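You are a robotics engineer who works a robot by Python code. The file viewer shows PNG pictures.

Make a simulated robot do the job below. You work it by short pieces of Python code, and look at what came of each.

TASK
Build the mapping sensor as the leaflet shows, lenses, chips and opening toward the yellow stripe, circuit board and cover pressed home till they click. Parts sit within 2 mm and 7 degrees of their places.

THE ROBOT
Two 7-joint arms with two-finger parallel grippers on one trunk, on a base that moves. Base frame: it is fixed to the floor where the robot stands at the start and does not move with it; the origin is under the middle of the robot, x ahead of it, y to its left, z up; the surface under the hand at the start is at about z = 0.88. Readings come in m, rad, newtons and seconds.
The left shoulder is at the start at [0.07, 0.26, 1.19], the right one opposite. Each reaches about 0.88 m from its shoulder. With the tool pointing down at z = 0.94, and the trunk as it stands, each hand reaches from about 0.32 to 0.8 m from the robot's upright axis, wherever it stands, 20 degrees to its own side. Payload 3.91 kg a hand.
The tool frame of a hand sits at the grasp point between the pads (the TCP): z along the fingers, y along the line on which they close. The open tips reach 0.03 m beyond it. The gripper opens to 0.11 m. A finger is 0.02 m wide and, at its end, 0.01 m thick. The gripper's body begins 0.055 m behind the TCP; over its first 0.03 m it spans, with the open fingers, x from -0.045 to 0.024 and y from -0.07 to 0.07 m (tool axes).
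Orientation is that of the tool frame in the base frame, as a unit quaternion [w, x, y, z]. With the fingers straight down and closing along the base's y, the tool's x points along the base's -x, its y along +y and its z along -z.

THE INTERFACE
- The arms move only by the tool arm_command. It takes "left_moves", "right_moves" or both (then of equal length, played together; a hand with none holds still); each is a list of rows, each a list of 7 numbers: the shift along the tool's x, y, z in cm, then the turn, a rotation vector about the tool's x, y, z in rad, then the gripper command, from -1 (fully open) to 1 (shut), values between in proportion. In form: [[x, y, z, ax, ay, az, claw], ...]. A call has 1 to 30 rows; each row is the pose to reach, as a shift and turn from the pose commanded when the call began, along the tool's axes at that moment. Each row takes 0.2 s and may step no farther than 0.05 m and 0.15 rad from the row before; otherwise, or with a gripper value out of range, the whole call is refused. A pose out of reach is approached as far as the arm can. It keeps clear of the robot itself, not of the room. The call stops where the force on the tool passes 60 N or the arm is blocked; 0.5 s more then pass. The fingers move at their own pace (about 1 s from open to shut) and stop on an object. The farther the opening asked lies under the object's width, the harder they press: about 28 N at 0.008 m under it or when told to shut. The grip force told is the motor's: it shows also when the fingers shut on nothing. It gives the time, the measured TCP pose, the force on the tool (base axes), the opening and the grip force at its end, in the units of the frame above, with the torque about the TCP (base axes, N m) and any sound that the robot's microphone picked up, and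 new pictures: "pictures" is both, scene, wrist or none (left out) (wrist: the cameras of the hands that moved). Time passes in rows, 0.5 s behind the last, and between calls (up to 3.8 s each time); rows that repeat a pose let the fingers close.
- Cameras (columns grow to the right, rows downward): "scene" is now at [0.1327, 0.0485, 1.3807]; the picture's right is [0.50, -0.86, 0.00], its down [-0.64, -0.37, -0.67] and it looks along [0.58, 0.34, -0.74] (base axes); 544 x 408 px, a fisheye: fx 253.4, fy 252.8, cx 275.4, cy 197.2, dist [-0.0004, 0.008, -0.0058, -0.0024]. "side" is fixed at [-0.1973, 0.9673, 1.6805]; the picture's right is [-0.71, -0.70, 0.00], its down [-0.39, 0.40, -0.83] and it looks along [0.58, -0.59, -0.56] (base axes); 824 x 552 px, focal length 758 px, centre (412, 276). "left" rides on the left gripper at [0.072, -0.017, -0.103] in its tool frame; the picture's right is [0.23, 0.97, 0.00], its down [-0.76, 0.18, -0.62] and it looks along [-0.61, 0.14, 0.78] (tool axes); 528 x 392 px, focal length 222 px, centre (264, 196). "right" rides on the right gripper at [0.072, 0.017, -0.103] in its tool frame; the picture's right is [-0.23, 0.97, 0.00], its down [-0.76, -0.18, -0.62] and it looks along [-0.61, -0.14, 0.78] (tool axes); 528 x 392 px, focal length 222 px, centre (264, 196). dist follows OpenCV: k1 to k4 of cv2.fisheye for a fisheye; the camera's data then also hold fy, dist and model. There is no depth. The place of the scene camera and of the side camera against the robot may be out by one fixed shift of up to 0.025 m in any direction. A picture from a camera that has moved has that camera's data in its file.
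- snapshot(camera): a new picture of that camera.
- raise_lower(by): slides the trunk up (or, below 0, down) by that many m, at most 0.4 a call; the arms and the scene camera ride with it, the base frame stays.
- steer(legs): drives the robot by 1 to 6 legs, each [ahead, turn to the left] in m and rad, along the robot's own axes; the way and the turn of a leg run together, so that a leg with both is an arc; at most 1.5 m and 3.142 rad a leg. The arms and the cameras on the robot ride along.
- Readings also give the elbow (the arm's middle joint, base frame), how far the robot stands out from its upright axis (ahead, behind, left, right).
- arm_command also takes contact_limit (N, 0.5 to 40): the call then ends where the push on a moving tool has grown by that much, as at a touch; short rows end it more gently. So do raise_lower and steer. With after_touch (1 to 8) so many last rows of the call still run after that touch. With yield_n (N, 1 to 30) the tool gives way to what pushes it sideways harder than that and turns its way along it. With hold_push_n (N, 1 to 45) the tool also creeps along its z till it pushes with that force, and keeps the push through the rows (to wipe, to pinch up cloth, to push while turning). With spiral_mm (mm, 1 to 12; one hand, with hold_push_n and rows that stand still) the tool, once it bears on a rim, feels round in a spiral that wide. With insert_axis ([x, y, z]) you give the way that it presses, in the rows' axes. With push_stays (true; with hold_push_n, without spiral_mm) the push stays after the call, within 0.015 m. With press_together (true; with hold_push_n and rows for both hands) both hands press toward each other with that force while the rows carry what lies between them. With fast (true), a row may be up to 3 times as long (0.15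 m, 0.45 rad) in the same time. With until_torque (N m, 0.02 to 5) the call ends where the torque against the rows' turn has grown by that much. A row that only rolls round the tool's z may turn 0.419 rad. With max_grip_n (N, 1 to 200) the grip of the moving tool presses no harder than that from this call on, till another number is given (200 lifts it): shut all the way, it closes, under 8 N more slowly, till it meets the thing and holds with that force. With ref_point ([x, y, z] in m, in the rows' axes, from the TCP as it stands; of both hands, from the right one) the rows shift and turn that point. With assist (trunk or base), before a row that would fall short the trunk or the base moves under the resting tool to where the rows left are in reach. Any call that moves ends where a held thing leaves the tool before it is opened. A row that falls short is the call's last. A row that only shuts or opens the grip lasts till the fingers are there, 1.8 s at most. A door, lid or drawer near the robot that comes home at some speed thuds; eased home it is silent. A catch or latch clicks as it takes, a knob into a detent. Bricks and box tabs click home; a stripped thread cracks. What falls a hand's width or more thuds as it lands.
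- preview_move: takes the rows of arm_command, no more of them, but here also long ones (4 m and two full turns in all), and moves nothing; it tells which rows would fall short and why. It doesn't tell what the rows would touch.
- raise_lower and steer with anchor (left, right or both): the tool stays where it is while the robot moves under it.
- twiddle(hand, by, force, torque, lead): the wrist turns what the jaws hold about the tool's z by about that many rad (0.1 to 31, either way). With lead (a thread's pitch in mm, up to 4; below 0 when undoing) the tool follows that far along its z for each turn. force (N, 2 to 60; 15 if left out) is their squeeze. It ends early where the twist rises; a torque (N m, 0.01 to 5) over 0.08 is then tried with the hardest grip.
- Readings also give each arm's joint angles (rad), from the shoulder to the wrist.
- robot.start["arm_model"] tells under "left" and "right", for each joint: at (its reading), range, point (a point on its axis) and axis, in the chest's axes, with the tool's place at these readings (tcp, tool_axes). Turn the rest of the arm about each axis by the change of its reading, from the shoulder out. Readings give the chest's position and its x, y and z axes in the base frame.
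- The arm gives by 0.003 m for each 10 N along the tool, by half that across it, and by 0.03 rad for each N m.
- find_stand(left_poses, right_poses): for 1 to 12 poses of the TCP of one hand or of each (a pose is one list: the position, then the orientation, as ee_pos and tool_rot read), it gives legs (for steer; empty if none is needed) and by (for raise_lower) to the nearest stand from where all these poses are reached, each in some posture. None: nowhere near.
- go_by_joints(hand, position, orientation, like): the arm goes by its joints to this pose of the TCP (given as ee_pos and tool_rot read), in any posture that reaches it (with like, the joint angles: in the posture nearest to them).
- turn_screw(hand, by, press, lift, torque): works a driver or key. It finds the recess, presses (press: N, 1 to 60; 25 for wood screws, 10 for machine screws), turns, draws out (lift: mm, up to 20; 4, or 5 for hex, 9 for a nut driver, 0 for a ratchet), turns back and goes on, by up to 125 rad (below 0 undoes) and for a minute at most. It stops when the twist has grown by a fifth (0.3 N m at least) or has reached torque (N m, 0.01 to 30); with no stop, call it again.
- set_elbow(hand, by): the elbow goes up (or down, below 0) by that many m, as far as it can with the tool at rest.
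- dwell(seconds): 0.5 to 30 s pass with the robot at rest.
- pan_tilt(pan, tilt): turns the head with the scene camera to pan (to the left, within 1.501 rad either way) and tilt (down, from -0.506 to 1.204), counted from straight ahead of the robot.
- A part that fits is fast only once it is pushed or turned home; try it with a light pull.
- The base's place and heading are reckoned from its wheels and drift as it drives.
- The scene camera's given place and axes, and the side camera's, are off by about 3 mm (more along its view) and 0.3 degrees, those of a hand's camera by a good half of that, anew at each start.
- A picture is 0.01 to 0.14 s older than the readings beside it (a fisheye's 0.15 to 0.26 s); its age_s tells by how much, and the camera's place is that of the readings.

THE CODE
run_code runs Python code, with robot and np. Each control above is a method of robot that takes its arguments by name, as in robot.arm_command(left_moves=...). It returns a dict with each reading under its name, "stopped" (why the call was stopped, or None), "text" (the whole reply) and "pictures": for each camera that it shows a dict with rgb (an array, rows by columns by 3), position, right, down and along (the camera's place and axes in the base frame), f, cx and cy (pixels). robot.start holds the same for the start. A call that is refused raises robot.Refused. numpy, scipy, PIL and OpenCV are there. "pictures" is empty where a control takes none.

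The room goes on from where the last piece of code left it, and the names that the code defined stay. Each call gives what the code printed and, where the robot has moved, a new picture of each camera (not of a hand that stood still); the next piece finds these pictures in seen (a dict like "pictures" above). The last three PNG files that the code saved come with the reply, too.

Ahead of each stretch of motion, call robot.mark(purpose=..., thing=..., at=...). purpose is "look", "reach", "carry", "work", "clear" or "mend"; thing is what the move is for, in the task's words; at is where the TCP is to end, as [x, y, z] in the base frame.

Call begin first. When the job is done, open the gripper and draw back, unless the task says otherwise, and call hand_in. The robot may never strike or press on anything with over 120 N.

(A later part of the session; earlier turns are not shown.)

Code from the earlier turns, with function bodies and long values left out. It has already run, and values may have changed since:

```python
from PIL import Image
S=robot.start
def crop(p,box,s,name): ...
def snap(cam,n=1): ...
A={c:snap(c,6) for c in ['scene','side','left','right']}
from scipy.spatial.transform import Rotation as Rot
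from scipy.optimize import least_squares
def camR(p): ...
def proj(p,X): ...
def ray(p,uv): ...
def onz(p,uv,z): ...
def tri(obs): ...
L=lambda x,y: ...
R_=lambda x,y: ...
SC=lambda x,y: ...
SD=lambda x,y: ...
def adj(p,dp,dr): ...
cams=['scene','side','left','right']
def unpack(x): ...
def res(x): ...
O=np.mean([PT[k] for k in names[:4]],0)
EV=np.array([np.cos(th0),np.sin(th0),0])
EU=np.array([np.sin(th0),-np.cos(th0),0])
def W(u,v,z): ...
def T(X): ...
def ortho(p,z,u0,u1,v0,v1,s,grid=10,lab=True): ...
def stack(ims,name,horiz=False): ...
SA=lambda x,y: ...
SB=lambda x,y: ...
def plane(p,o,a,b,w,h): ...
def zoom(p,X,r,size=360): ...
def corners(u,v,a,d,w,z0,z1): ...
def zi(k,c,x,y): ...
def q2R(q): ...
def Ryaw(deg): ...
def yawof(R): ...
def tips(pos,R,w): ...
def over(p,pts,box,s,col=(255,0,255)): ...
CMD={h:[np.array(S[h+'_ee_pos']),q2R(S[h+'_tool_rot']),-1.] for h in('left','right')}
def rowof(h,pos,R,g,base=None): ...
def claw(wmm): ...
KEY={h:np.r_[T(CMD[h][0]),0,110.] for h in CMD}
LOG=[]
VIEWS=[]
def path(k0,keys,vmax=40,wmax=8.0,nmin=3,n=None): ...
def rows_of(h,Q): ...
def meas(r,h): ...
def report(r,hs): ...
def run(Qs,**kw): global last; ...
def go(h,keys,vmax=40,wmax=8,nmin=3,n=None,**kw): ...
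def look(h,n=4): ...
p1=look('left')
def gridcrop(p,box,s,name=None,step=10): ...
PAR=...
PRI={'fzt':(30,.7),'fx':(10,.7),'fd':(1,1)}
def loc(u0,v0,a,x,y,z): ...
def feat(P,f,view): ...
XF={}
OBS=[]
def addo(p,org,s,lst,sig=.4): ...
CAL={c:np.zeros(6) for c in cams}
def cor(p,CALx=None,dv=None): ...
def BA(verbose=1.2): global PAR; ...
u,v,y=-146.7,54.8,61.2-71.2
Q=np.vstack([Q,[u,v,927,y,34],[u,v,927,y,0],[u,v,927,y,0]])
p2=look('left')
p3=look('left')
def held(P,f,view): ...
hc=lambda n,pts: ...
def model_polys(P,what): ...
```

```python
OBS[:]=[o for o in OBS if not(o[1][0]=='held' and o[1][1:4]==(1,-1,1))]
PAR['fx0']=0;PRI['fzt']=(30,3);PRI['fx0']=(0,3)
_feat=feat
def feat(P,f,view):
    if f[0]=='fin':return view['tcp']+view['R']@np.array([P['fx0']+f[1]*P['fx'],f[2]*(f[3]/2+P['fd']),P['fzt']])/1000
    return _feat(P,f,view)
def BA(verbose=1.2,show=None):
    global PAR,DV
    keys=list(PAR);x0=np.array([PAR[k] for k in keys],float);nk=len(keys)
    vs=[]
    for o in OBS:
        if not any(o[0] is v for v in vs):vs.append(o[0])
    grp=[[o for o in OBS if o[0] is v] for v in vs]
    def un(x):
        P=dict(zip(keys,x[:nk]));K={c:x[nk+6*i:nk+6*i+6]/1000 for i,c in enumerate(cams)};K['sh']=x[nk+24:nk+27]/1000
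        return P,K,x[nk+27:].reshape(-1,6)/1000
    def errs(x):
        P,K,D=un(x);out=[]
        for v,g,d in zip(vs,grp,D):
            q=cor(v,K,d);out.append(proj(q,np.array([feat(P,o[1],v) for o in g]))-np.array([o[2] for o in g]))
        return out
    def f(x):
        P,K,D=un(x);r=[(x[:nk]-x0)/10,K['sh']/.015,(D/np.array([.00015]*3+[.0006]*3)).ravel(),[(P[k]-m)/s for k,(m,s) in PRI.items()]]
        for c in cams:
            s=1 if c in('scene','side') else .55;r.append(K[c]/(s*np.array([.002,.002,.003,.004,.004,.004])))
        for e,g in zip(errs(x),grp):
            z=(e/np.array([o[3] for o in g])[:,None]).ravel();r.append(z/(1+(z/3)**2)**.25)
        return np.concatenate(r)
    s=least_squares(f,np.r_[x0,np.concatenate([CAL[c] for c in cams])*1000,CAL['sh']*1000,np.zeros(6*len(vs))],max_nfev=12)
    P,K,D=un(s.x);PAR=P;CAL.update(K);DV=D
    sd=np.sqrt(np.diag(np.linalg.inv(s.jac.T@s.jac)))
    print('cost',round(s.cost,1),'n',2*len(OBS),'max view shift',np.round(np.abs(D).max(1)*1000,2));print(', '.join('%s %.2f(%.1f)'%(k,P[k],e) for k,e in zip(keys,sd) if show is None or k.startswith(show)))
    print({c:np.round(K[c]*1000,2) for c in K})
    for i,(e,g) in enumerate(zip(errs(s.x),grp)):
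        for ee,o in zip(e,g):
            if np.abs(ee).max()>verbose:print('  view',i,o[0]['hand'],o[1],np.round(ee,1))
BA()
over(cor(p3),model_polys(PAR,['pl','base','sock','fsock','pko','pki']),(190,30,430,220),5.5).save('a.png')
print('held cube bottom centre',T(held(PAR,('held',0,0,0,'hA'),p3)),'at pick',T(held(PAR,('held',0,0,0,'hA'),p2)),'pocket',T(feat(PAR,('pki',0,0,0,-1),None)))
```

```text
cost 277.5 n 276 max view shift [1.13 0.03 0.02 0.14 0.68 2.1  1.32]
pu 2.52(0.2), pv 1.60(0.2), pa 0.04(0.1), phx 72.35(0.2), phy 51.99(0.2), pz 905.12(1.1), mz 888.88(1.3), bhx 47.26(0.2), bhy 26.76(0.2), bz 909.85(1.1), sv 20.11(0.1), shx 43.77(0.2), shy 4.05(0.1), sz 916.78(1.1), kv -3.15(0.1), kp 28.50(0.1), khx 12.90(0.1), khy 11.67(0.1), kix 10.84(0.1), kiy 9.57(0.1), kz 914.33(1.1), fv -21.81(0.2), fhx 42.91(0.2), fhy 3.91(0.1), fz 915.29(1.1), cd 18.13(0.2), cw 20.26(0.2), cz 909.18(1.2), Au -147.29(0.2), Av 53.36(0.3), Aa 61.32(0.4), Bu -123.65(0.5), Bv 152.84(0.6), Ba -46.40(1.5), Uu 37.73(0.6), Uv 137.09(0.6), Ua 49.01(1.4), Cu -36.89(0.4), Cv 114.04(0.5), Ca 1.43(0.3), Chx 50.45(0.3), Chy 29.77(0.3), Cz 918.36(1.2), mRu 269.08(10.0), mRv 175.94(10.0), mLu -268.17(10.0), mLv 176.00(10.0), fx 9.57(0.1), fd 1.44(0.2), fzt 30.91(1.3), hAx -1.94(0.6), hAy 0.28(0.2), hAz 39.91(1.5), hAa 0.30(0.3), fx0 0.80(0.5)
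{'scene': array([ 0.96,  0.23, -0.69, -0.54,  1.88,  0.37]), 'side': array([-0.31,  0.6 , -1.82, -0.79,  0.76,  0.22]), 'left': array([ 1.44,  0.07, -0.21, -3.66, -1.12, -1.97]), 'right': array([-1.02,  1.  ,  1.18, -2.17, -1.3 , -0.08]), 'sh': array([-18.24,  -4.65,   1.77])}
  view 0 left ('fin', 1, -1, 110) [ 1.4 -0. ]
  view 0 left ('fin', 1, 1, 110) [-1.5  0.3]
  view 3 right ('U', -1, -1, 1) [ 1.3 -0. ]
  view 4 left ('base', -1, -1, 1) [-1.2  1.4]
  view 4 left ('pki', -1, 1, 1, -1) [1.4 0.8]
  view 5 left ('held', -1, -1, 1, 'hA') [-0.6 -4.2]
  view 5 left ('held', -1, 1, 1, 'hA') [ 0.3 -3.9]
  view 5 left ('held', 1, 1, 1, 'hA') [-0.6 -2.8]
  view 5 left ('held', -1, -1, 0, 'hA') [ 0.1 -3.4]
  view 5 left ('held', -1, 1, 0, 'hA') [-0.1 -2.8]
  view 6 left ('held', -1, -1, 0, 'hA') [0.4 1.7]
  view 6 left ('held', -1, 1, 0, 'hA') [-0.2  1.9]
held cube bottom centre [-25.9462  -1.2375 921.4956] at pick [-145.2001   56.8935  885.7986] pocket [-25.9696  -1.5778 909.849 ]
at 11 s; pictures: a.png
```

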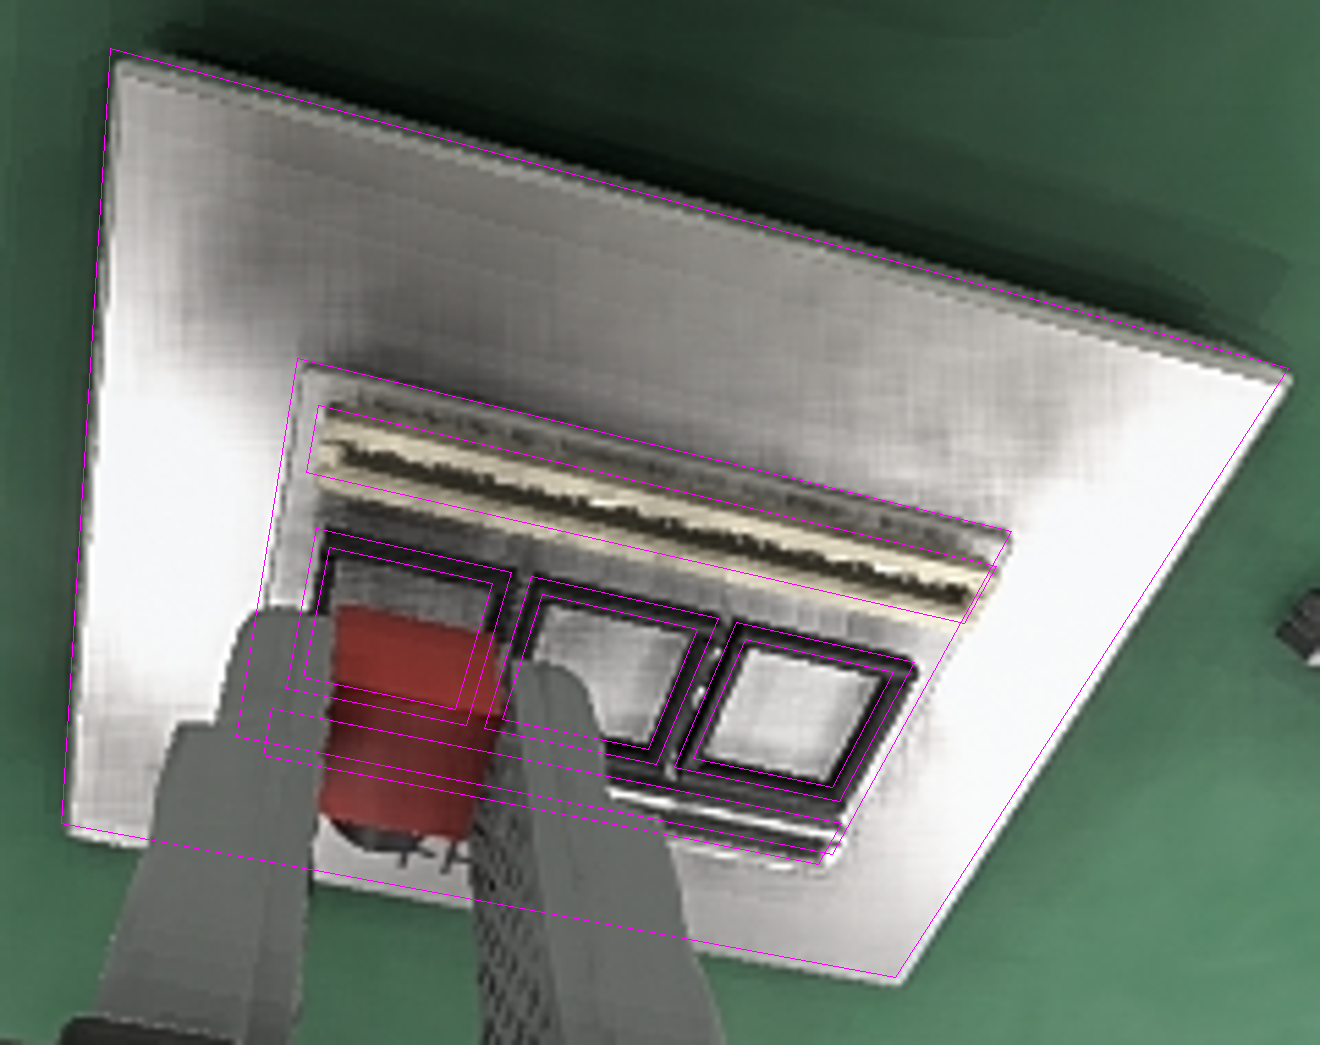

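```python
for p in [A['left'],p1,p2,p3]:
    print(p['R'].T@(p['position']-p['tcp'])*1000,p['R'].T@p['along'],p['R'].T@p['right'],p['age_s'])
for r in [S]+LOG:
    print(r['t'],r['robot x, y, heading'],r['chest position'],r['chest axes'],r['pictures'].get('left',{}).get('position'))
print([p['position'] for p in (p1,p2,p3)])
s=robot.snapshot(camera='left');print({k:v for k,v in s.items() if k!='pictures'})
print(seen['left']['position'],seen['scene']['position'],seen['side']['position'])
```

```text
[  74.5359  -17.9573 -103.1641] [-0.6056  0.1423  0.7829] [ 0.2259  0.9742 -0.0023] 0.026
[  73.8114  -18.5079 -102.8024] [-0.6063  0.1398  0.7829] [ 0.2244  0.9746 -0.0004] 0.037
[  74.0646  -18.478  -103.6994] [-0.6064  0.1411  0.7825] [0.2281 0.9737 0.0011] 0.027
[  69.4892  -16.2369 -104.2241] [-0.6084  0.143   0.7806] [ 0.228   0.9737 -0.0008] 0.051
0.0 [-0.0013, 0.001, 0.0] [0.0002, 0.0008, 1.1897] [[1.0, 0.0, -0.0001], [0.0, 1.0, -0.0002], [0.0001, 0.0002, 1.0]] [0.2756 0.4535 1.3154]
2.6 [-0.0013, 0.001, 0.0] [0.0002, 0.001, 1.1898] [[1.0, 0.0, -0.0002], [0.0, 1.0, -0.0004], [0.0002, 0.0004, 1.0]] None
5.6 [-0.0013, 0.001, 0.0] [0.0002, 0.0008, 1.1898] [[1.0, 0.0, -0.0002], [0.0, 1.0, -0.0002], [0.0002, 0.0002, 1.0]] None
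10.9 [-0.0013, 0.001, 0.0] [0.0002, 0.0006, 1.1898] [[1.0, 0.0, -0.0002], [0.0, 1.0, -0.0001], [0.0002, 0.0001, 1.0]] None
[array([0.3331, 0.4073, 1.0641]), array([0.336 , 0.4084, 1.0292]), array([0.4607, 0.3203, 1.0656])]
{'stopped': None, 'text': 'taken', 'taken': ''}
[0.4607 0.3203 1.0656] [0.1328 0.0484 1.3808] [-0.1973  0.9673  1.6805]
at 11 s; pictures: none, as the robot has not moved
```

```python
MT={}
for h,vs in(('left',[A['left'],p1,p2,p3]),('right',[A['right']])):
    Rm=Rot.from_matrix([camR(p)@p['R'] for p in vs]).mean().as_matrix()  # cam<-tool
    MT[h]=(np.array([.072,-.017 if h=='left' else .017,-.103]),Rm)
def fixview(p):
    m,Rm=MT[p['hand']];p.setdefault('tcp_r',p['tcp']);p.setdefault('R_r',p['R'])
    p['R']=camR(p).T@Rm;p['tcp']=p['position']-p['R']@m
for p in [A['left'],A['right'],p1,p2,p3]:
    fixview(p);print(T(p['tcp']),round(yawof(p['R']),2),'read',T(p['tcp_r']),round(yawof(p['R_r']),2))
def look(h,n=4):
    p=snap(h,n);p['tcp']=np.array(last[h+'_ee_pos']);p['R']=q2R(last[h+'_tool_rot']);p['hand']=h;fixview(p);p['cmd']=KEY[h].copy();VIEWS.append(p)
    print('camera-derived tcp',np.round(T(p['tcp']),2),round(yawof(p['R']),2),'minus cmd',np.round(T(p['tcp'])-KEY[h][:3],2),'tilt',np.round(np.degrees([p['R'][:,2]@EU,p['R'][:,2]@EV]),2));return p
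BA()
over(cor(p3),model_polys(PAR,['pl','base','sock','fsock','pko','pki']),(190,30,430,220),5.5).save('a.png')
print('held cube bottom centre',T(held(PAR,('held',0,0,0,'hA'),p3)),'at pick',T(held(PAR,('held',0,0,0,'hA'),p2)),'pocket',T(feat(PAR,('pki',0,0,0,-1),None)))
```

```text
[-220.2337   11.6367 1212.2836] 0.07 read [-220.1908   14.4479 1212.2   ] 0.11
[ 241.6897  -31.9771 1160.2   ] 0.0 read [ 242.6162  -30.4967 1160.6   ] -0.0
[-146.9405   49.6134  961.2196] -8.85 read [-147.5967   52.06    961.5   ] -8.72
[-145.4331   52.34    926.3553] -10.01 read [-145.7759   54.9261  925.7   ] -10.1
[-25.113   -1.9907 962.8135] -161.39 read [-26.047    0.7513 961.4   ] -161.47
cost 96.9 n 276 max view shift [0.55 0.02 0.03 0.12 0.1  0.16 0.04]
pu 2.56(0.2), pv 0.78(0.2), pa 0.03(0.1), phx 72.11(0.2), phy 51.75(0.1), pz 905.88(1.1), mz 888.81(1.2), bhx 47.11(0.2), bhy 26.61(0.2), bz 910.53(1.1), sv 19.99(0.1), shx 43.63(0.1), shy 4.04(0.1), sz 917.39(1.1), kv -3.16(0.1), kp 28.40(0.1), khx 12.87(0.1), khy 11.60(0.1), kix 10.81(0.1), kiy 9.53(0.1), kz 914.97(1.1), fv -21.70(0.2), fhx 42.78(0.2), fhy 3.88(0.1), fz 915.97(1.1), cd 17.85(0.2), cw 20.01(0.2), cz 909.73(1.2), Au -146.46(0.2), Av 52.32(0.3), Aa 61.29(0.4), Bu -123.10(0.5), Bv 151.67(0.6), Ba -46.36(1.5), Uu 37.65(0.5), Uv 135.96(0.6), Ua 48.91(1.4), Cu -36.71(0.4), Cv 112.87(0.5), Ca 1.44(0.3), Chx 50.31(0.3), Chy 29.69(0.3), Cz 918.99(1.2), mRu 269.08(10.0), mRv 175.94(10.0), mLu -268.17(10.0), mLv 176.00(10.0), fx 9.71(0.1), fd 1.15(0.1), fzt 29.85(1.2), hAx -1.58(0.6), hAy 0.06(0.1), hAz 39.76(1.5), hAa 0.47(0.3), fx0 -0.18(0.5)
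{'scene': array([ 0.41,  0.05, -0.5 , -0.24,  0.65,  0.59]), 'side': array([ 0.01,  0.38, -0.77, -0.7 ,  0.99, -0.53]), 'left': array([ 0.89, -0.26, -0.01, -3.59, -2.09, -2.49]), 'right': array([-1.03,  0.61,  0.86, -1.51, -1.35, -0.37]), 'sh': array([-17.65,  -5.61,   0.72])}
  view 0 left ('fin', 1, -1, 110) [ 0.8 -1.6]
  view 3 right ('U', -1, -1, 1) [1.3 0.1]
  view 4 left ('base', -1, -1, 1) [-1.1  1.4]
  view 4 left ('pki', -1, 1, 1, -1) [1.4 0.8]
held cube bottom centre [-25.1991  -3.7169 923.0619] at pick [-144.7801   53.8514  886.6002] pocket [-25.839   -2.3921 910.5345]
at 11 s; pictures: a.png
```

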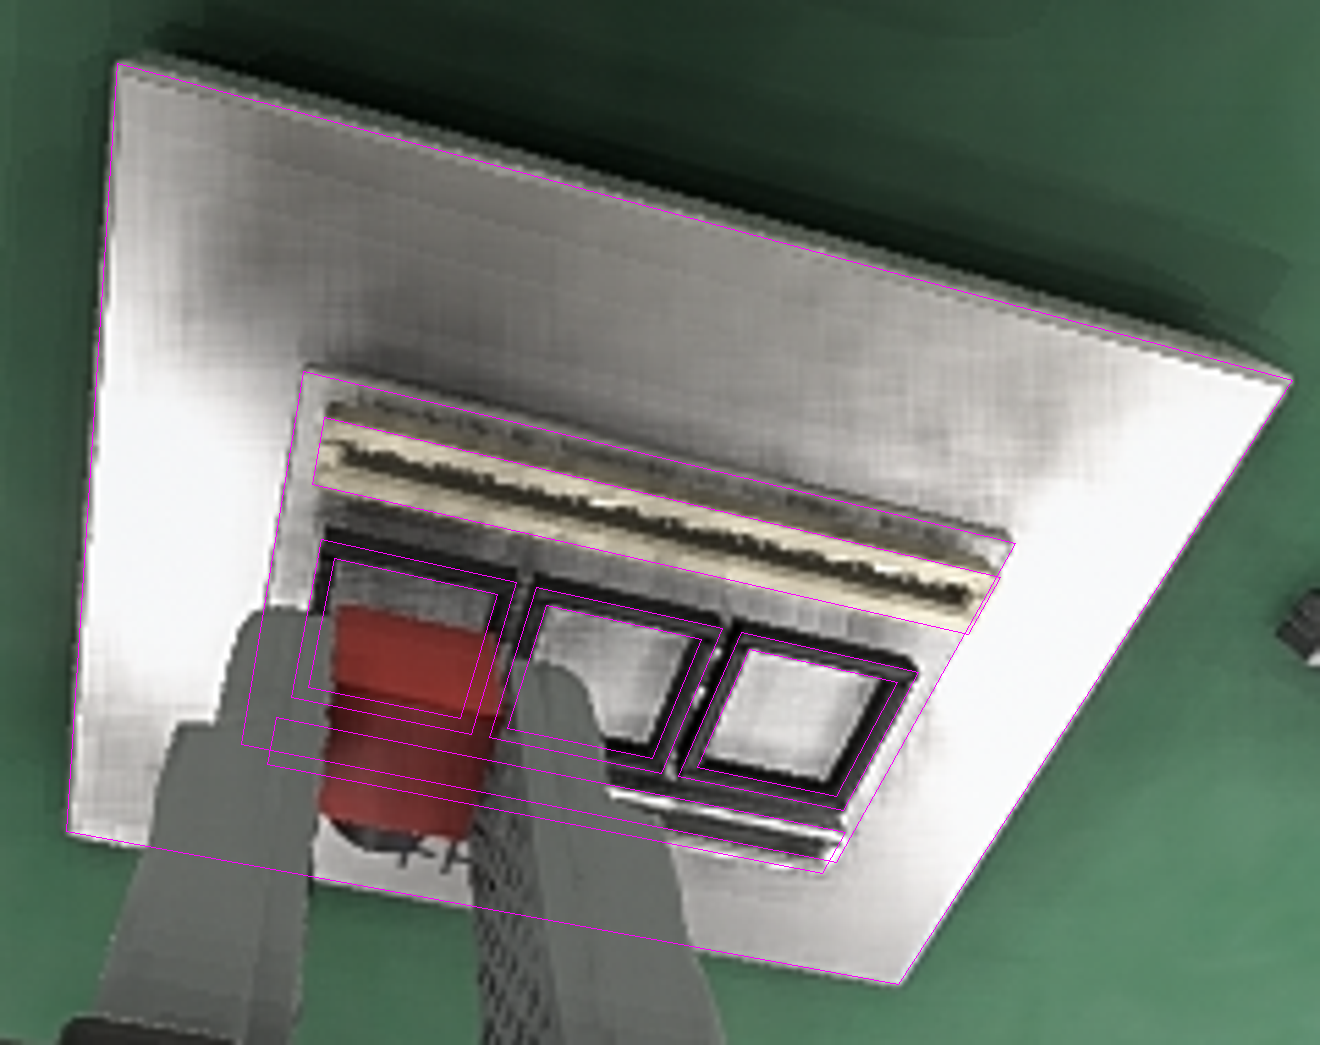

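```python
EXTRA=[]
def tie(n,k,view):
    def g(P):
        d=T(held(P,('held',0,0,0,n),view))-np.array([P[k+'u'],P[k+'v'],P['mz']]);ex=T(O+view['R'][:,0])/1000
        return [d[2]/.15,(d[:2]@ex[:2])/.3]
    return g
EXTRA.append(tie('hA','A',p2))
def BA(verbose=1.2,show=None):
    global PAR,DV
    keys=list(PAR);x0=np.array([PAR[k] for k in keys],float);nk=len(keys)
    vs=[]
    for o in OBS:
        if not any(o[0] is v for v in vs):vs.append(o[0])
    grp=[[o for o in OBS if o[0] is v] for v in vs]
    def un(x):
        P=dict(zip(keys,x[:nk]));K={c:x[nk+6*i:nk+6*i+6]/1000 for i,c in enumerate(cams)};K['sh']=x[nk+24:nk+27]/1000
        return P,K,x[nk+27:].reshape(-1,6)/1000
    def errs(x):
        P,K,D=un(x);out=[]
        for v,g,d in zip(vs,grp,D):
            q=cor(v,K,d);out.append(proj(q,np.array([feat(P,o[1],v) for o in g]))-np.array([o[2] for o in g]))
        return out
    def f(x):
        P,K,D=un(x);r=[(x[:nk]-x0)/10,K['sh']/.015,(D/np.array([.00015]*3+[.0006]*3)).ravel(),[(P[k]-m)/s for k,(m,s) in PRI.items()]]+[g(P) for g in EXTRA]
        for c in cams:
            s=1 if c in('scene','side') else .55;r.append(K[c]/(s*np.array([.002,.002,.003,.004,.004,.004])))
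        for e,g in zip(errs(x),grp):
            z=(e/np.array([o[3] for o in g])[:,None]).ravel();r.append(z/(1+(z/3)**2)**.25)
        return np.concatenate(r)
    s=least_squares(f,np.r_[x0,np.concatenate([CAL[c] for c in cams])*1000,CAL['sh']*1000,np.zeros(6*len(vs))],max_nfev=8)
    P,K,D=un(s.x);PAR=P;CAL.update(K);DV=D
    sd=np.sqrt(np.diag(np.linalg.inv(s.jac.T@s.jac)))
    print('cost',round(s.cost,1),'n',2*len(OBS),'max view shift',np.round(np.abs(D).max(1)*1000,2));print(', '.join('%s %.2f(%.1f)'%(k,P[k],e) for k,e in zip(keys,sd) if show is None or k.startswith(show)))
    print({c:np.round(K[c]*1000,2) for c in K})
    for i,(e,g) in enumerate(zip(errs(s.x),grp)):
        for ee,o in zip(e,g):
            if np.abs(ee).max()>verbose:print('  view',i,o[0]['hand'],o[1],np.round(ee,1))
BA()
print('held cube bottom centre',T(held(PAR,('held',0,0,0,'hA'),p3)),'at pick',T(held(PAR,('held',0,0,0,'hA'),p2)),'pocket',T(feat(PAR,('pki',0,0,0,-1),None)))
```

```text
cost 102.8 n 276 max view shift [0.58 0.02 0.03 0.12 0.14 0.31 0.09]
pu 2.69(0.2), pv 0.89(0.2), pa 0.03(0.1), phx 72.16(0.2), phy 51.78(0.1), pz 905.84(1.1), mz 888.86(1.2), bhx 47.15(0.2), bhy 26.62(0.2), bz 910.50(1.1), sv 20.00(0.1), shx 43.67(0.1), shy 4.04(0.1), sz 917.37(1.1), kv -3.17(0.1), kp 28.43(0.1), khx 12.88(0.1), khy 11.61(0.1), kix 10.82(0.1), kiy 9.54(0.1), kz 914.95(1.1), fv -21.73(0.2), fhx 42.83(0.2), fhy 3.88(0.1), fz 915.93(1.1), cd 17.72(0.2), cw 19.80(0.1), cz 909.55(1.2), Au -146.44(0.2), Av 52.53(0.3), Aa 61.34(0.5), Bu -123.06(0.5), Bv 151.87(0.6), Ba -46.35(1.5), Uu 37.81(0.5), Uv 136.16(0.6), Ua 48.93(1.4), Cu -36.60(0.4), Cv 113.07(0.5), Ca 1.44(0.3), Chx 50.34(0.3), Chy 29.70(0.3), Cz 918.90(1.2), mRu 269.08(10.0), mRv 175.94(10.0), mLu -268.17(10.0), mLv 176.00(10.0), fx 9.72(0.1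), fd 1.09(0.1), fzt 29.46(1.2), hAx -0.27(0.4), hAy -0.08(0.1), hAz 37.46(1.2), hAa 0.49(0.3), fx0 0.00(0.5)
{'scene': array([ 0.5 ,  0.13, -0.6 , -0.44,  0.86,  0.58]), 'side': array([-0.1 ,  0.4 , -0.94, -0.78,  1.1 , -0.55]), 'left': array([ 0.99, -0.32, -0.12, -4.11, -2.14, -2.58]), 'right': array([-1.06,  0.68,  0.99, -1.64, -1.45, -0.29]), 'sh': array([-17.58,  -5.5 ,   0.98])}
  view 0 left ('fin', 1, -1, 110) [ 0.7 -1.6]
  view 3 right ('U', -1, -1, 1) [1.3 0.1]
  view 4 left ('base', -1, -1, 1) [-1.1  1.5]
  view 4 left ('pki', -1, 1, 1, -1) [1.4 0.8]
held cube bottom centre [-25.3316  -2.4008 925.3589] at pick [-145.2798   52.6306  888.8993] pocket [-25.7308  -2.2956 910.5012]
at 11 s; pictures: none, as the robot has not moved
```

```python
robot.mark(purpose='carry',thing='red lens block (left pocket)',at=list(W(-27.5,0.6,947)))
r=go('left',[(-27.5,0.6,955,-161.1,0),(-27.5,0.6,945.5,-161.1,0)],vmax=3.5,contact_limit=4)
p4=look('left')
print('held cube bottom centre',T(held(PAR,('held',0,0,0,'hA'),p4)))
gridcrop(p4,(190,80,370,220),7,'a.png')
```

```text
left t 13.0 cmd [ -27.5    0.6  945.5 -161.1    0. ] meas [ -27.      0.76  948.9  -161.36] tilt(u,v) deg [-0.11  0.02] F [0.3 0.2 0.6] M [-0.02 -0.05 -0.01] w 0.0193 gf 13.0 j [-0.941, 2.532, 0.691, 2.332, -0.89, 0.068, 0.272]
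STOPPED stopped in row 8 (left hand): the force on the tool changed by as much as was asked; the commanded pose now lies on the row's line, as far along as the tool got
  > left joints allow a turn about the tool's z of: [3.142, -2.618]
  > stopped in row 8 (left hand): the force on the tool changed by as much as was asked; the commanded pose now lies on the row's line, as far along as the tool got
camera-derived tcp [-24.97  -0.51 949.46] -161.37 minus cmd [ 2.53 -1.11  3.96] tilt [-0.07 -0.06]
held cube bottom centre [-25.1072  -0.8231 912.0045]
at 13 s; pictures: scene, left, side, a.png
```

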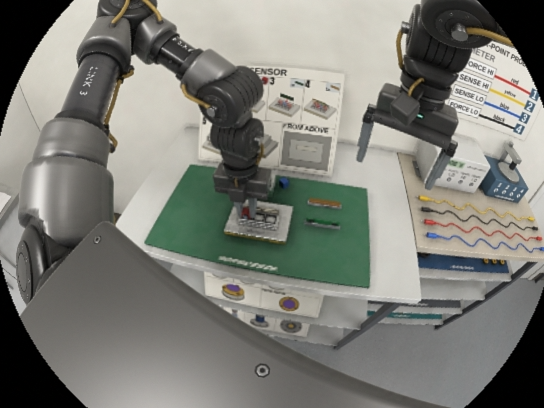

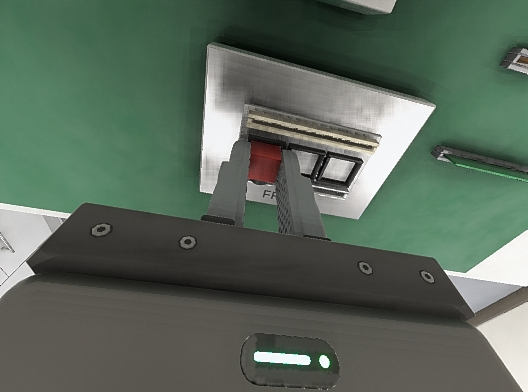

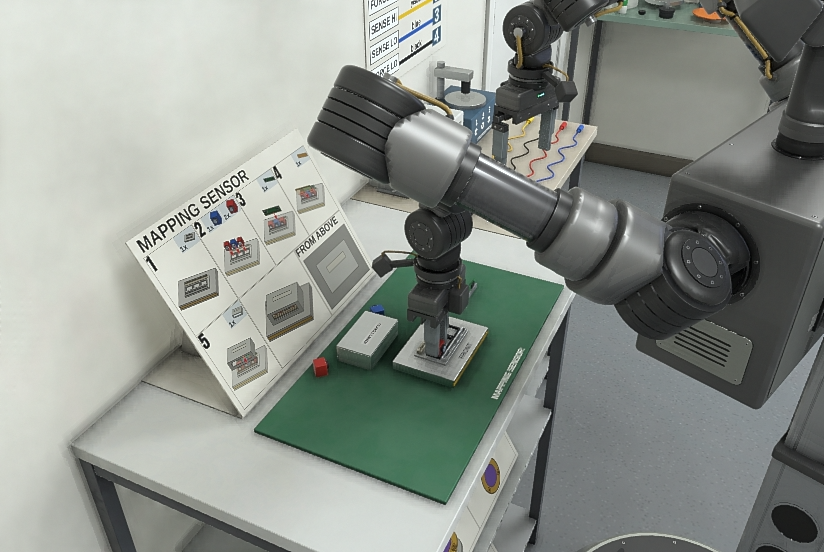

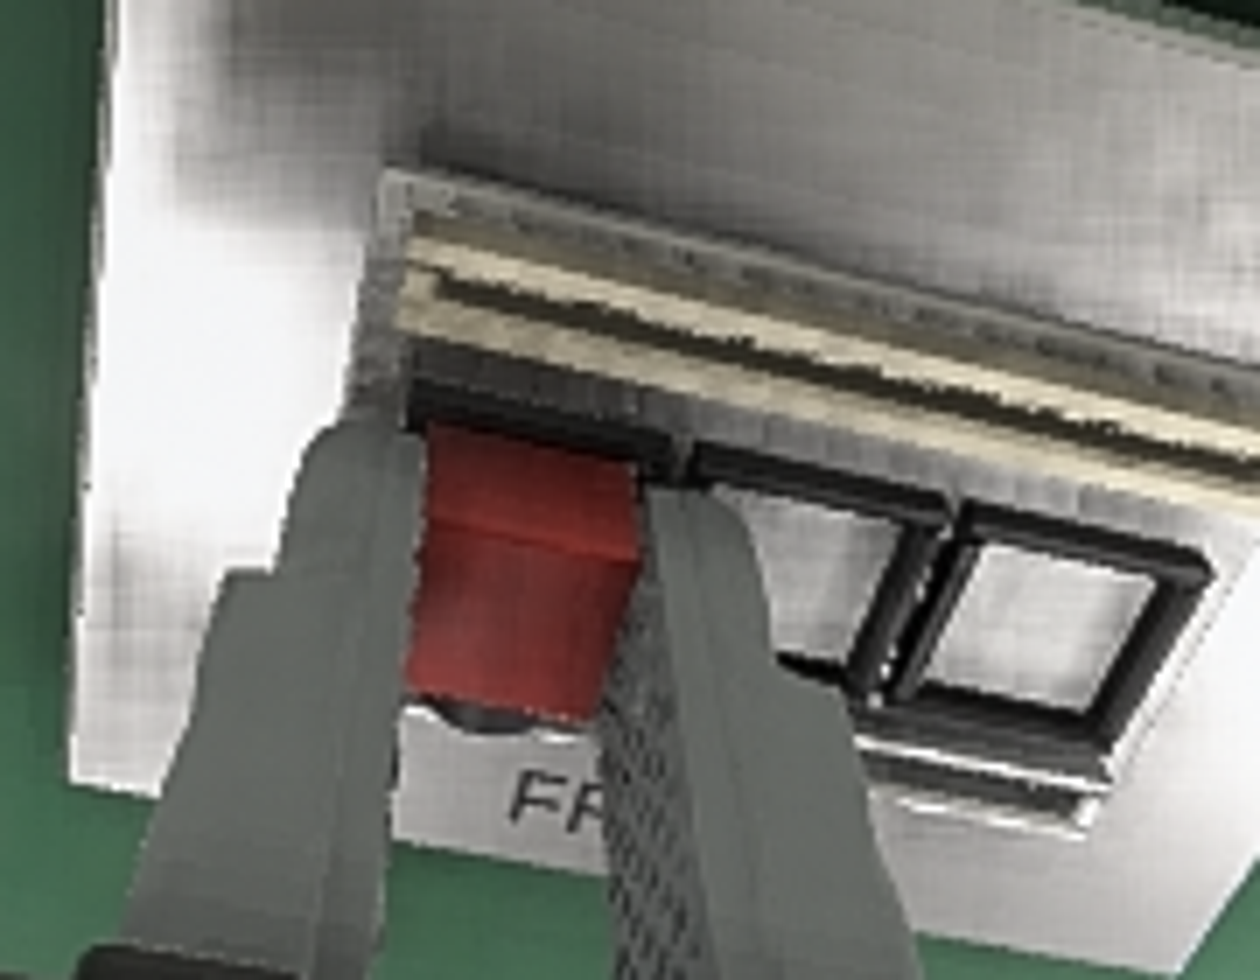

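```python
def istool(o):return o[1][0] in('held','fin','hb','hc')
def BA(verbose=1.2,show=None,sp=.0006,sr=.0015):
    global PAR,DV
    keys=list(PAR);x0=np.array([PAR[k] for k in keys],float);nk=len(keys)
    vs=[]
    for o in OBS:
        if not any(o[0] is v for v in vs):vs.append(o[0])
    grp=[[o for o in OBS if o[0] is v] for v in vs]
    def un(x):
        P=dict(zip(keys,x[:nk]));K={c:x[nk+6*i:nk+6*i+6]/1000 for i,c in enumerate(cams)};K['sh']=x[nk+24:nk+27]/1000
        return P,K,x[nk+27:].reshape(-1,6)/1000
    def errs(x):
        P,K,D=un(x);out=[]
        for v,g,d in zip(vs,grp,D):
            v['dv']=d;X=np.array([feat(P,o[1],v) for o in g]);t=np.array([istool(o) for o in g])
            e=proj(cor(v,K,d),X)
            if t.any():e[t]=proj(cor(v,K),X[t])
            out.append(e-np.array([o[2] for o in g]))
        return out
    def f(x):
        P,K,D=un(x);r=[(x[:nk]-x0)/10,K['sh']/.015,(D/np.array([sp]*3+[sr]*3)).ravel(),[(P[k]-m)/s for k,(m,s) in PRI.items()]]
        for c in cams:
            s=1 if c in('scene','side') else .55;r.append(K[c]/(s*np.array([.002,.002,.003,.004,.004,.004])))
        for e,g in zip(errs(x),grp):
            z=(e/np.array([o[3] for o in g])[:,None]).ravel();r.append(z/(1+(z/3)**2)**.25)
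        return np.concatenate(r+[g(P) for g in EXTRA])
    s=least_squares(f,np.r_[x0,np.concatenate([CAL[c] for c in cams])*1000,CAL['sh']*1000,np.concatenate([v.get('dv',np.zeros(6)) for v in vs])*1000],max_nfev=6)
    P,K,D=un(s.x);PAR=P;CAL.update(K);DV=D;E=errs(s.x)
    sd=np.sqrt(np.diag(np.linalg.inv(s.jac.T@s.jac)))
    print('cost',round(s.cost,1),'n',2*len(OBS));print(', '.join('%s %.2f(%.1f)'%(k,P[k],e) for k,e in zip(keys,sd) if show is None or k.startswith(show)))
    print({c:np.round(K[c]*1000,2) for c in K})
    for i,(e,g) in enumerate(zip(E,grp)):
        v=vs[i]
        if 'tcp' in v:print(' view',i,v['hand'],'fitted tcp',np.round(T(true(v,v['tcp'])),2),'given',np.round(T(v['tcp']),2),'read',np.round(T(v['tcp_r']),2))
        for ee,o in zip(e,g):
            if np.abs(ee).max()>verbose:print('     ',o[1],np.round(ee,1))
def true(v,X):
    d=v.get('dv',np.zeros(6));return v['position']+d[:3]+Rot.from_rotvec(d[3:]).apply(X-v['position'])
def tie(n,k,view):
    def g(P):
        d=T(true(view,held(P,('held',0,0,0,n),view)))-np.array([P[k+'u'],P[k+'v'],P['mz']]);ex=T(O+view['R'][:,0])/1000
        return [d[2]/.15,(d[:2]@ex[:2])/.3]
    return g
EXTRA[:]=[tie('hA','A',p2)]
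addo(p4,(190,80),7,[(('pl',-1,-1),(68,779)),(('base',-1,1,1),(382,176)),(('sock',-1,1,1),(405,235)),(('sock',-1,-1,1),(395,327)),(('pko',-1,1,0,-1),(410,376)),(('pko',-1,1,0,0),(696,440)),(('pko',-1,1,0,1),(966,500)),
 (('pko',1,1,0,1),(1203,551)),(('pko',1,1,1,1),(1214,574)),(('pki',-1,1,1,1),(984,540)),(('pki',1,-1,0,1),(1087,716))]+hc('hA',[(422,519),(639,563),(594,722),None,None,None]))
addo(p4,(0,0),1,[(('pl',-1,1),(208,43.5)),(('pl',1,1),(436.5,104.5)),(('pl',1,-1),(358.5,219))],.7)
addo(p2,(0,0),5,[(('pl',-1,-1),(112,18)),(('pl',-1,1),(797,960)),(('base',-1,1,1),(500,872)),(('sock',-1,-1,1),(378,838)),(('sock',-1,1,1),(425,892)),(('pko',-1,1,0,-1),(345,763)),(('pko',-1,-1,0,-1),(170,572)),(('pki',-1,1,1,-1),(290,765)),(('pki',1,1,0,-1),(165,803))],.5)
BA()
print('held cube bottom centre',T(true(p4,held(PAR,('held',0,0,0,'hA'),p4))),'pocket',T(feat(PAR,('pki',0,0,0,-1),None)))
gridcrop(snap('side',4),(400,310,490,380),12,'a.png')
```

```text
cost 115.5 n 328
pu 2.46(0.4), pv 1.06(0.4), pa 0.01(0.1), phx 71.88(0.2), phy 51.74(0.2), pz 905.51(1.2), mz 888.21(1.3), bhx 47.03(0.2), bhy 26.44(0.2), bz 910.44(1.2), sv 19.88(0.1), shx 43.58(0.2), shy 4.01(0.1), sz 917.02(1.2), kv -3.14(0.1), kp 28.20(0.1), khx 12.89(0.1), khy 11.58(0.1), kix 10.85(0.1), kiy 9.51(0.1), kz 914.74(1.2), fv -21.62(0.2), fhx 42.55(0.2), fhy 3.87(0.1), fz 915.78(1.2), cd 17.64(0.2), cw 19.74(0.1), cz 909.02(1.2), Au -146.05(0.4), Av 52.80(0.4), Aa 61.29(0.5), Bu -122.74(0.6), Bv 152.22(0.7), Ba -46.37(1.5), Uu 37.59(0.7), Uv 136.33(0.7), Ua 48.89(1.4), Cu -36.68(0.6), Cv 113.19(0.6), Ca 1.39(0.3), Chx 50.22(0.3), Chy 29.66(0.3), Cz 918.65(1.2), mRu 269.08(10.0), mRv 175.94(10.0), mLu -268.17(10.0), mLv 176.00(10.0), fx 9.62(0.1), fd 0.99(0.1), fzt 29.46(1.2), hAx -1.06(0.5), hAy 0.02(0.1), hAz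 38.10(1.3), hAa 0.48(0.3), fx0 -0.26(0.5)
{'scene': array([ 0.11,  0.12, -0.19, -0.25,  0.25,  0.91]), 'side': array([ 0.12,  0.1 , -0.42, -1.04,  0.87, -0.24]), 'left': array([ 0.76,  0.35,  0.91, -0.74, -0.96, -0.87]), 'right': array([-0.8 ,  0.48,  0.67, -1.16, -1.32, -0.12]), 'sh': array([-16.94,  -5.81,   0.25])}
 view 0 left fitted tcp [-219.57   12.23 1212.59] given [-220.23   11.64 1212.28] read [-220.19   14.45 1212.2 ]
      ('fin', 1, -1, 110) [ 0.2 -1.6]
 view 3 right fitted tcp [ 242.08  -31.96 1160.26] given [ 241.69  -31.98 1160.2 ] read [ 242.62  -30.5  1160.6 ]
      ('U', -1, -1, 1) [1.2 0.2]
 view 4 left fitted tcp [-146.56   49.54  961.31] given [-146.94   49.61  961.22] read [-147.6    52.06  961.5 ]
      ('base', -1, -1, 1) [-0.9  1.5]
      ('pki', -1, 1, 1, -1) [1.5 0.8]
 view 5 left fitted tcp [-25.44  -1.33 962.54] given [-25.11  -1.99 962.81] read [-26.05   0.75 961.4 ]
 view 6 left fitted tcp [-145.4    51.64  926.31] given [-145.43   52.34  926.36] read [-145.78   54.93  925.7 ]
      ('pki', 1, 1, 0, -1) [ 1.1 -1.6]
 view 7 left fitted tcp [-26.04  -1.01 949.32] given [-24.97  -0.51 949.46] read [-27.     0.76 948.9 ]
held cube bottom centre [-26.1115  -2.1201 911.2203] pocket [-25.7427  -2.0886 910.4384]
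at 13 s; pictures: a.png
```

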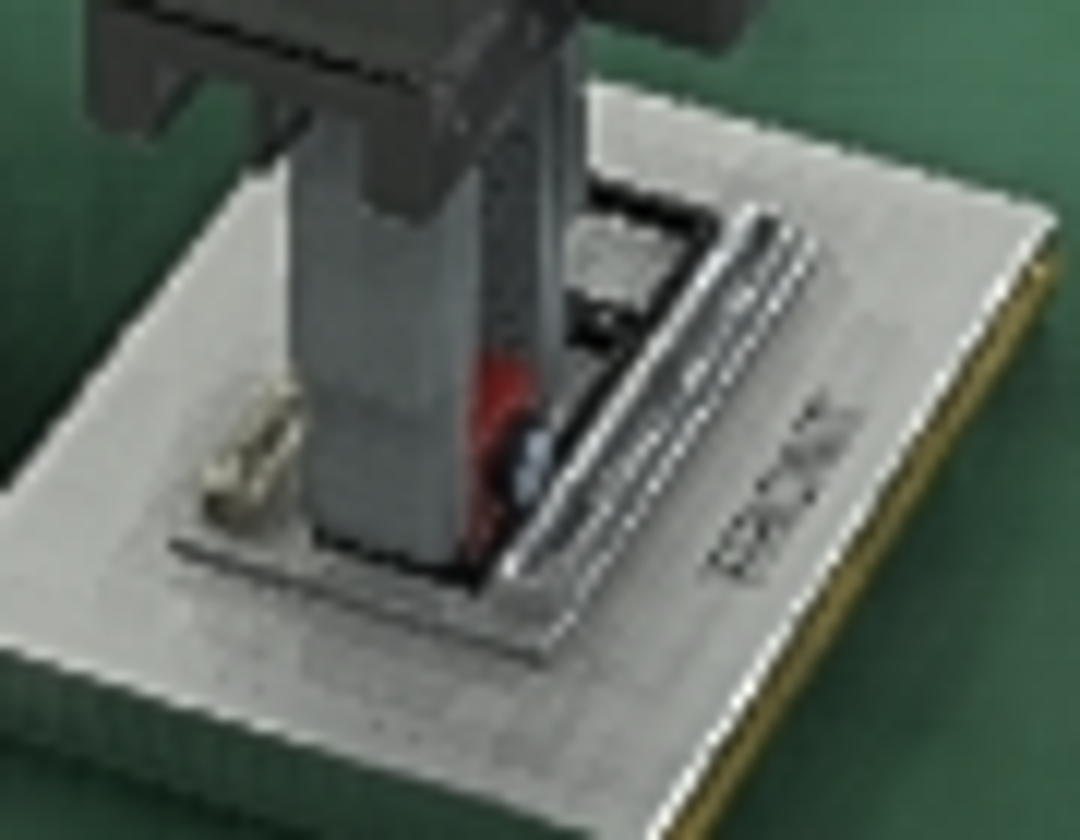

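```python
def sync(h,z=None,dz=0.):
    KEY[h][2]=meas(last,h)[2]+dz if z is None else z
    CMD[h]=[W(*KEY[h][:3]),Ryaw(KEY[h][3]),claw(KEY[h][4])]
sync('left',949.2)
robot.mark(purpose='clear',thing='red lens block (left pocket)',at=list(W(-27.5,0.6,975)))
k=KEY['left'].copy();k[4]=30
Q=np.vstack([k,k]);r=run({'left':Q})
uB,vB,yB=-124,154.3,-46.4-71.2
robot.mark(purpose='reach',thing='red lens block (right pocket)',at=list(W(uB,vB,927)))
r=go('left',[(-27.5,0.6,968,-161.1,30),(-45,30,990,-153,33),(-110,132,985,-124,36),(uB,vB,958,yB,36)],vmax=35)
p5=look('left')
Image.fromarray(p5['rgb']).resize((1320,980),Image.BICUBIC).save('a.png')
gridcrop(p5,(200,100,330,200),10,'b.png')
gridcrop(snap('side',4),(400,310,490,380),12,'c.png')
```

```text
left t 13.7 cmd [ -27.5    0.6  949.2 -161.1   30. ] meas [ -27.15    0.92  948.7  -161.36] tilt(u,v) deg [-0.11  0.02] F [ 0.1 -0.3 -0.3] M [ 0.   -0.02 -0.04] w 0.0301 gf 0.0 j [-0.942, 2.532, 0.691, 2.332, -0.89, 0.066, 0.272]
  > left joints allow a turn about the tool's z of: [3.142, -2.618]
left t 16.4 cmd [-124.   154.3  958.  -117.6   36. ] meas [-121.81  153.88  956.   -117.74] tilt(u,v) deg [ 0.02 -0.11] F [-0.1 -0.1 -0.2] M [0.   0.04 0.  ] w 0.0363 gf 0.1 j [-0.96, 2.374, 0.595, 1.759, -0.986, 0.328, 0.389]
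  > left joints allow a turn about the tool's z of: [3.491, -2.618]
camera-derived tcp [-121.48  153.56  958.46] -117.66 minus cmd [ 2.52 -0.74  0.46] tilt [ 0.02 -0.2 ]
at 16 s; pictures: scene, left, side, a.png, b.png, c.png
```

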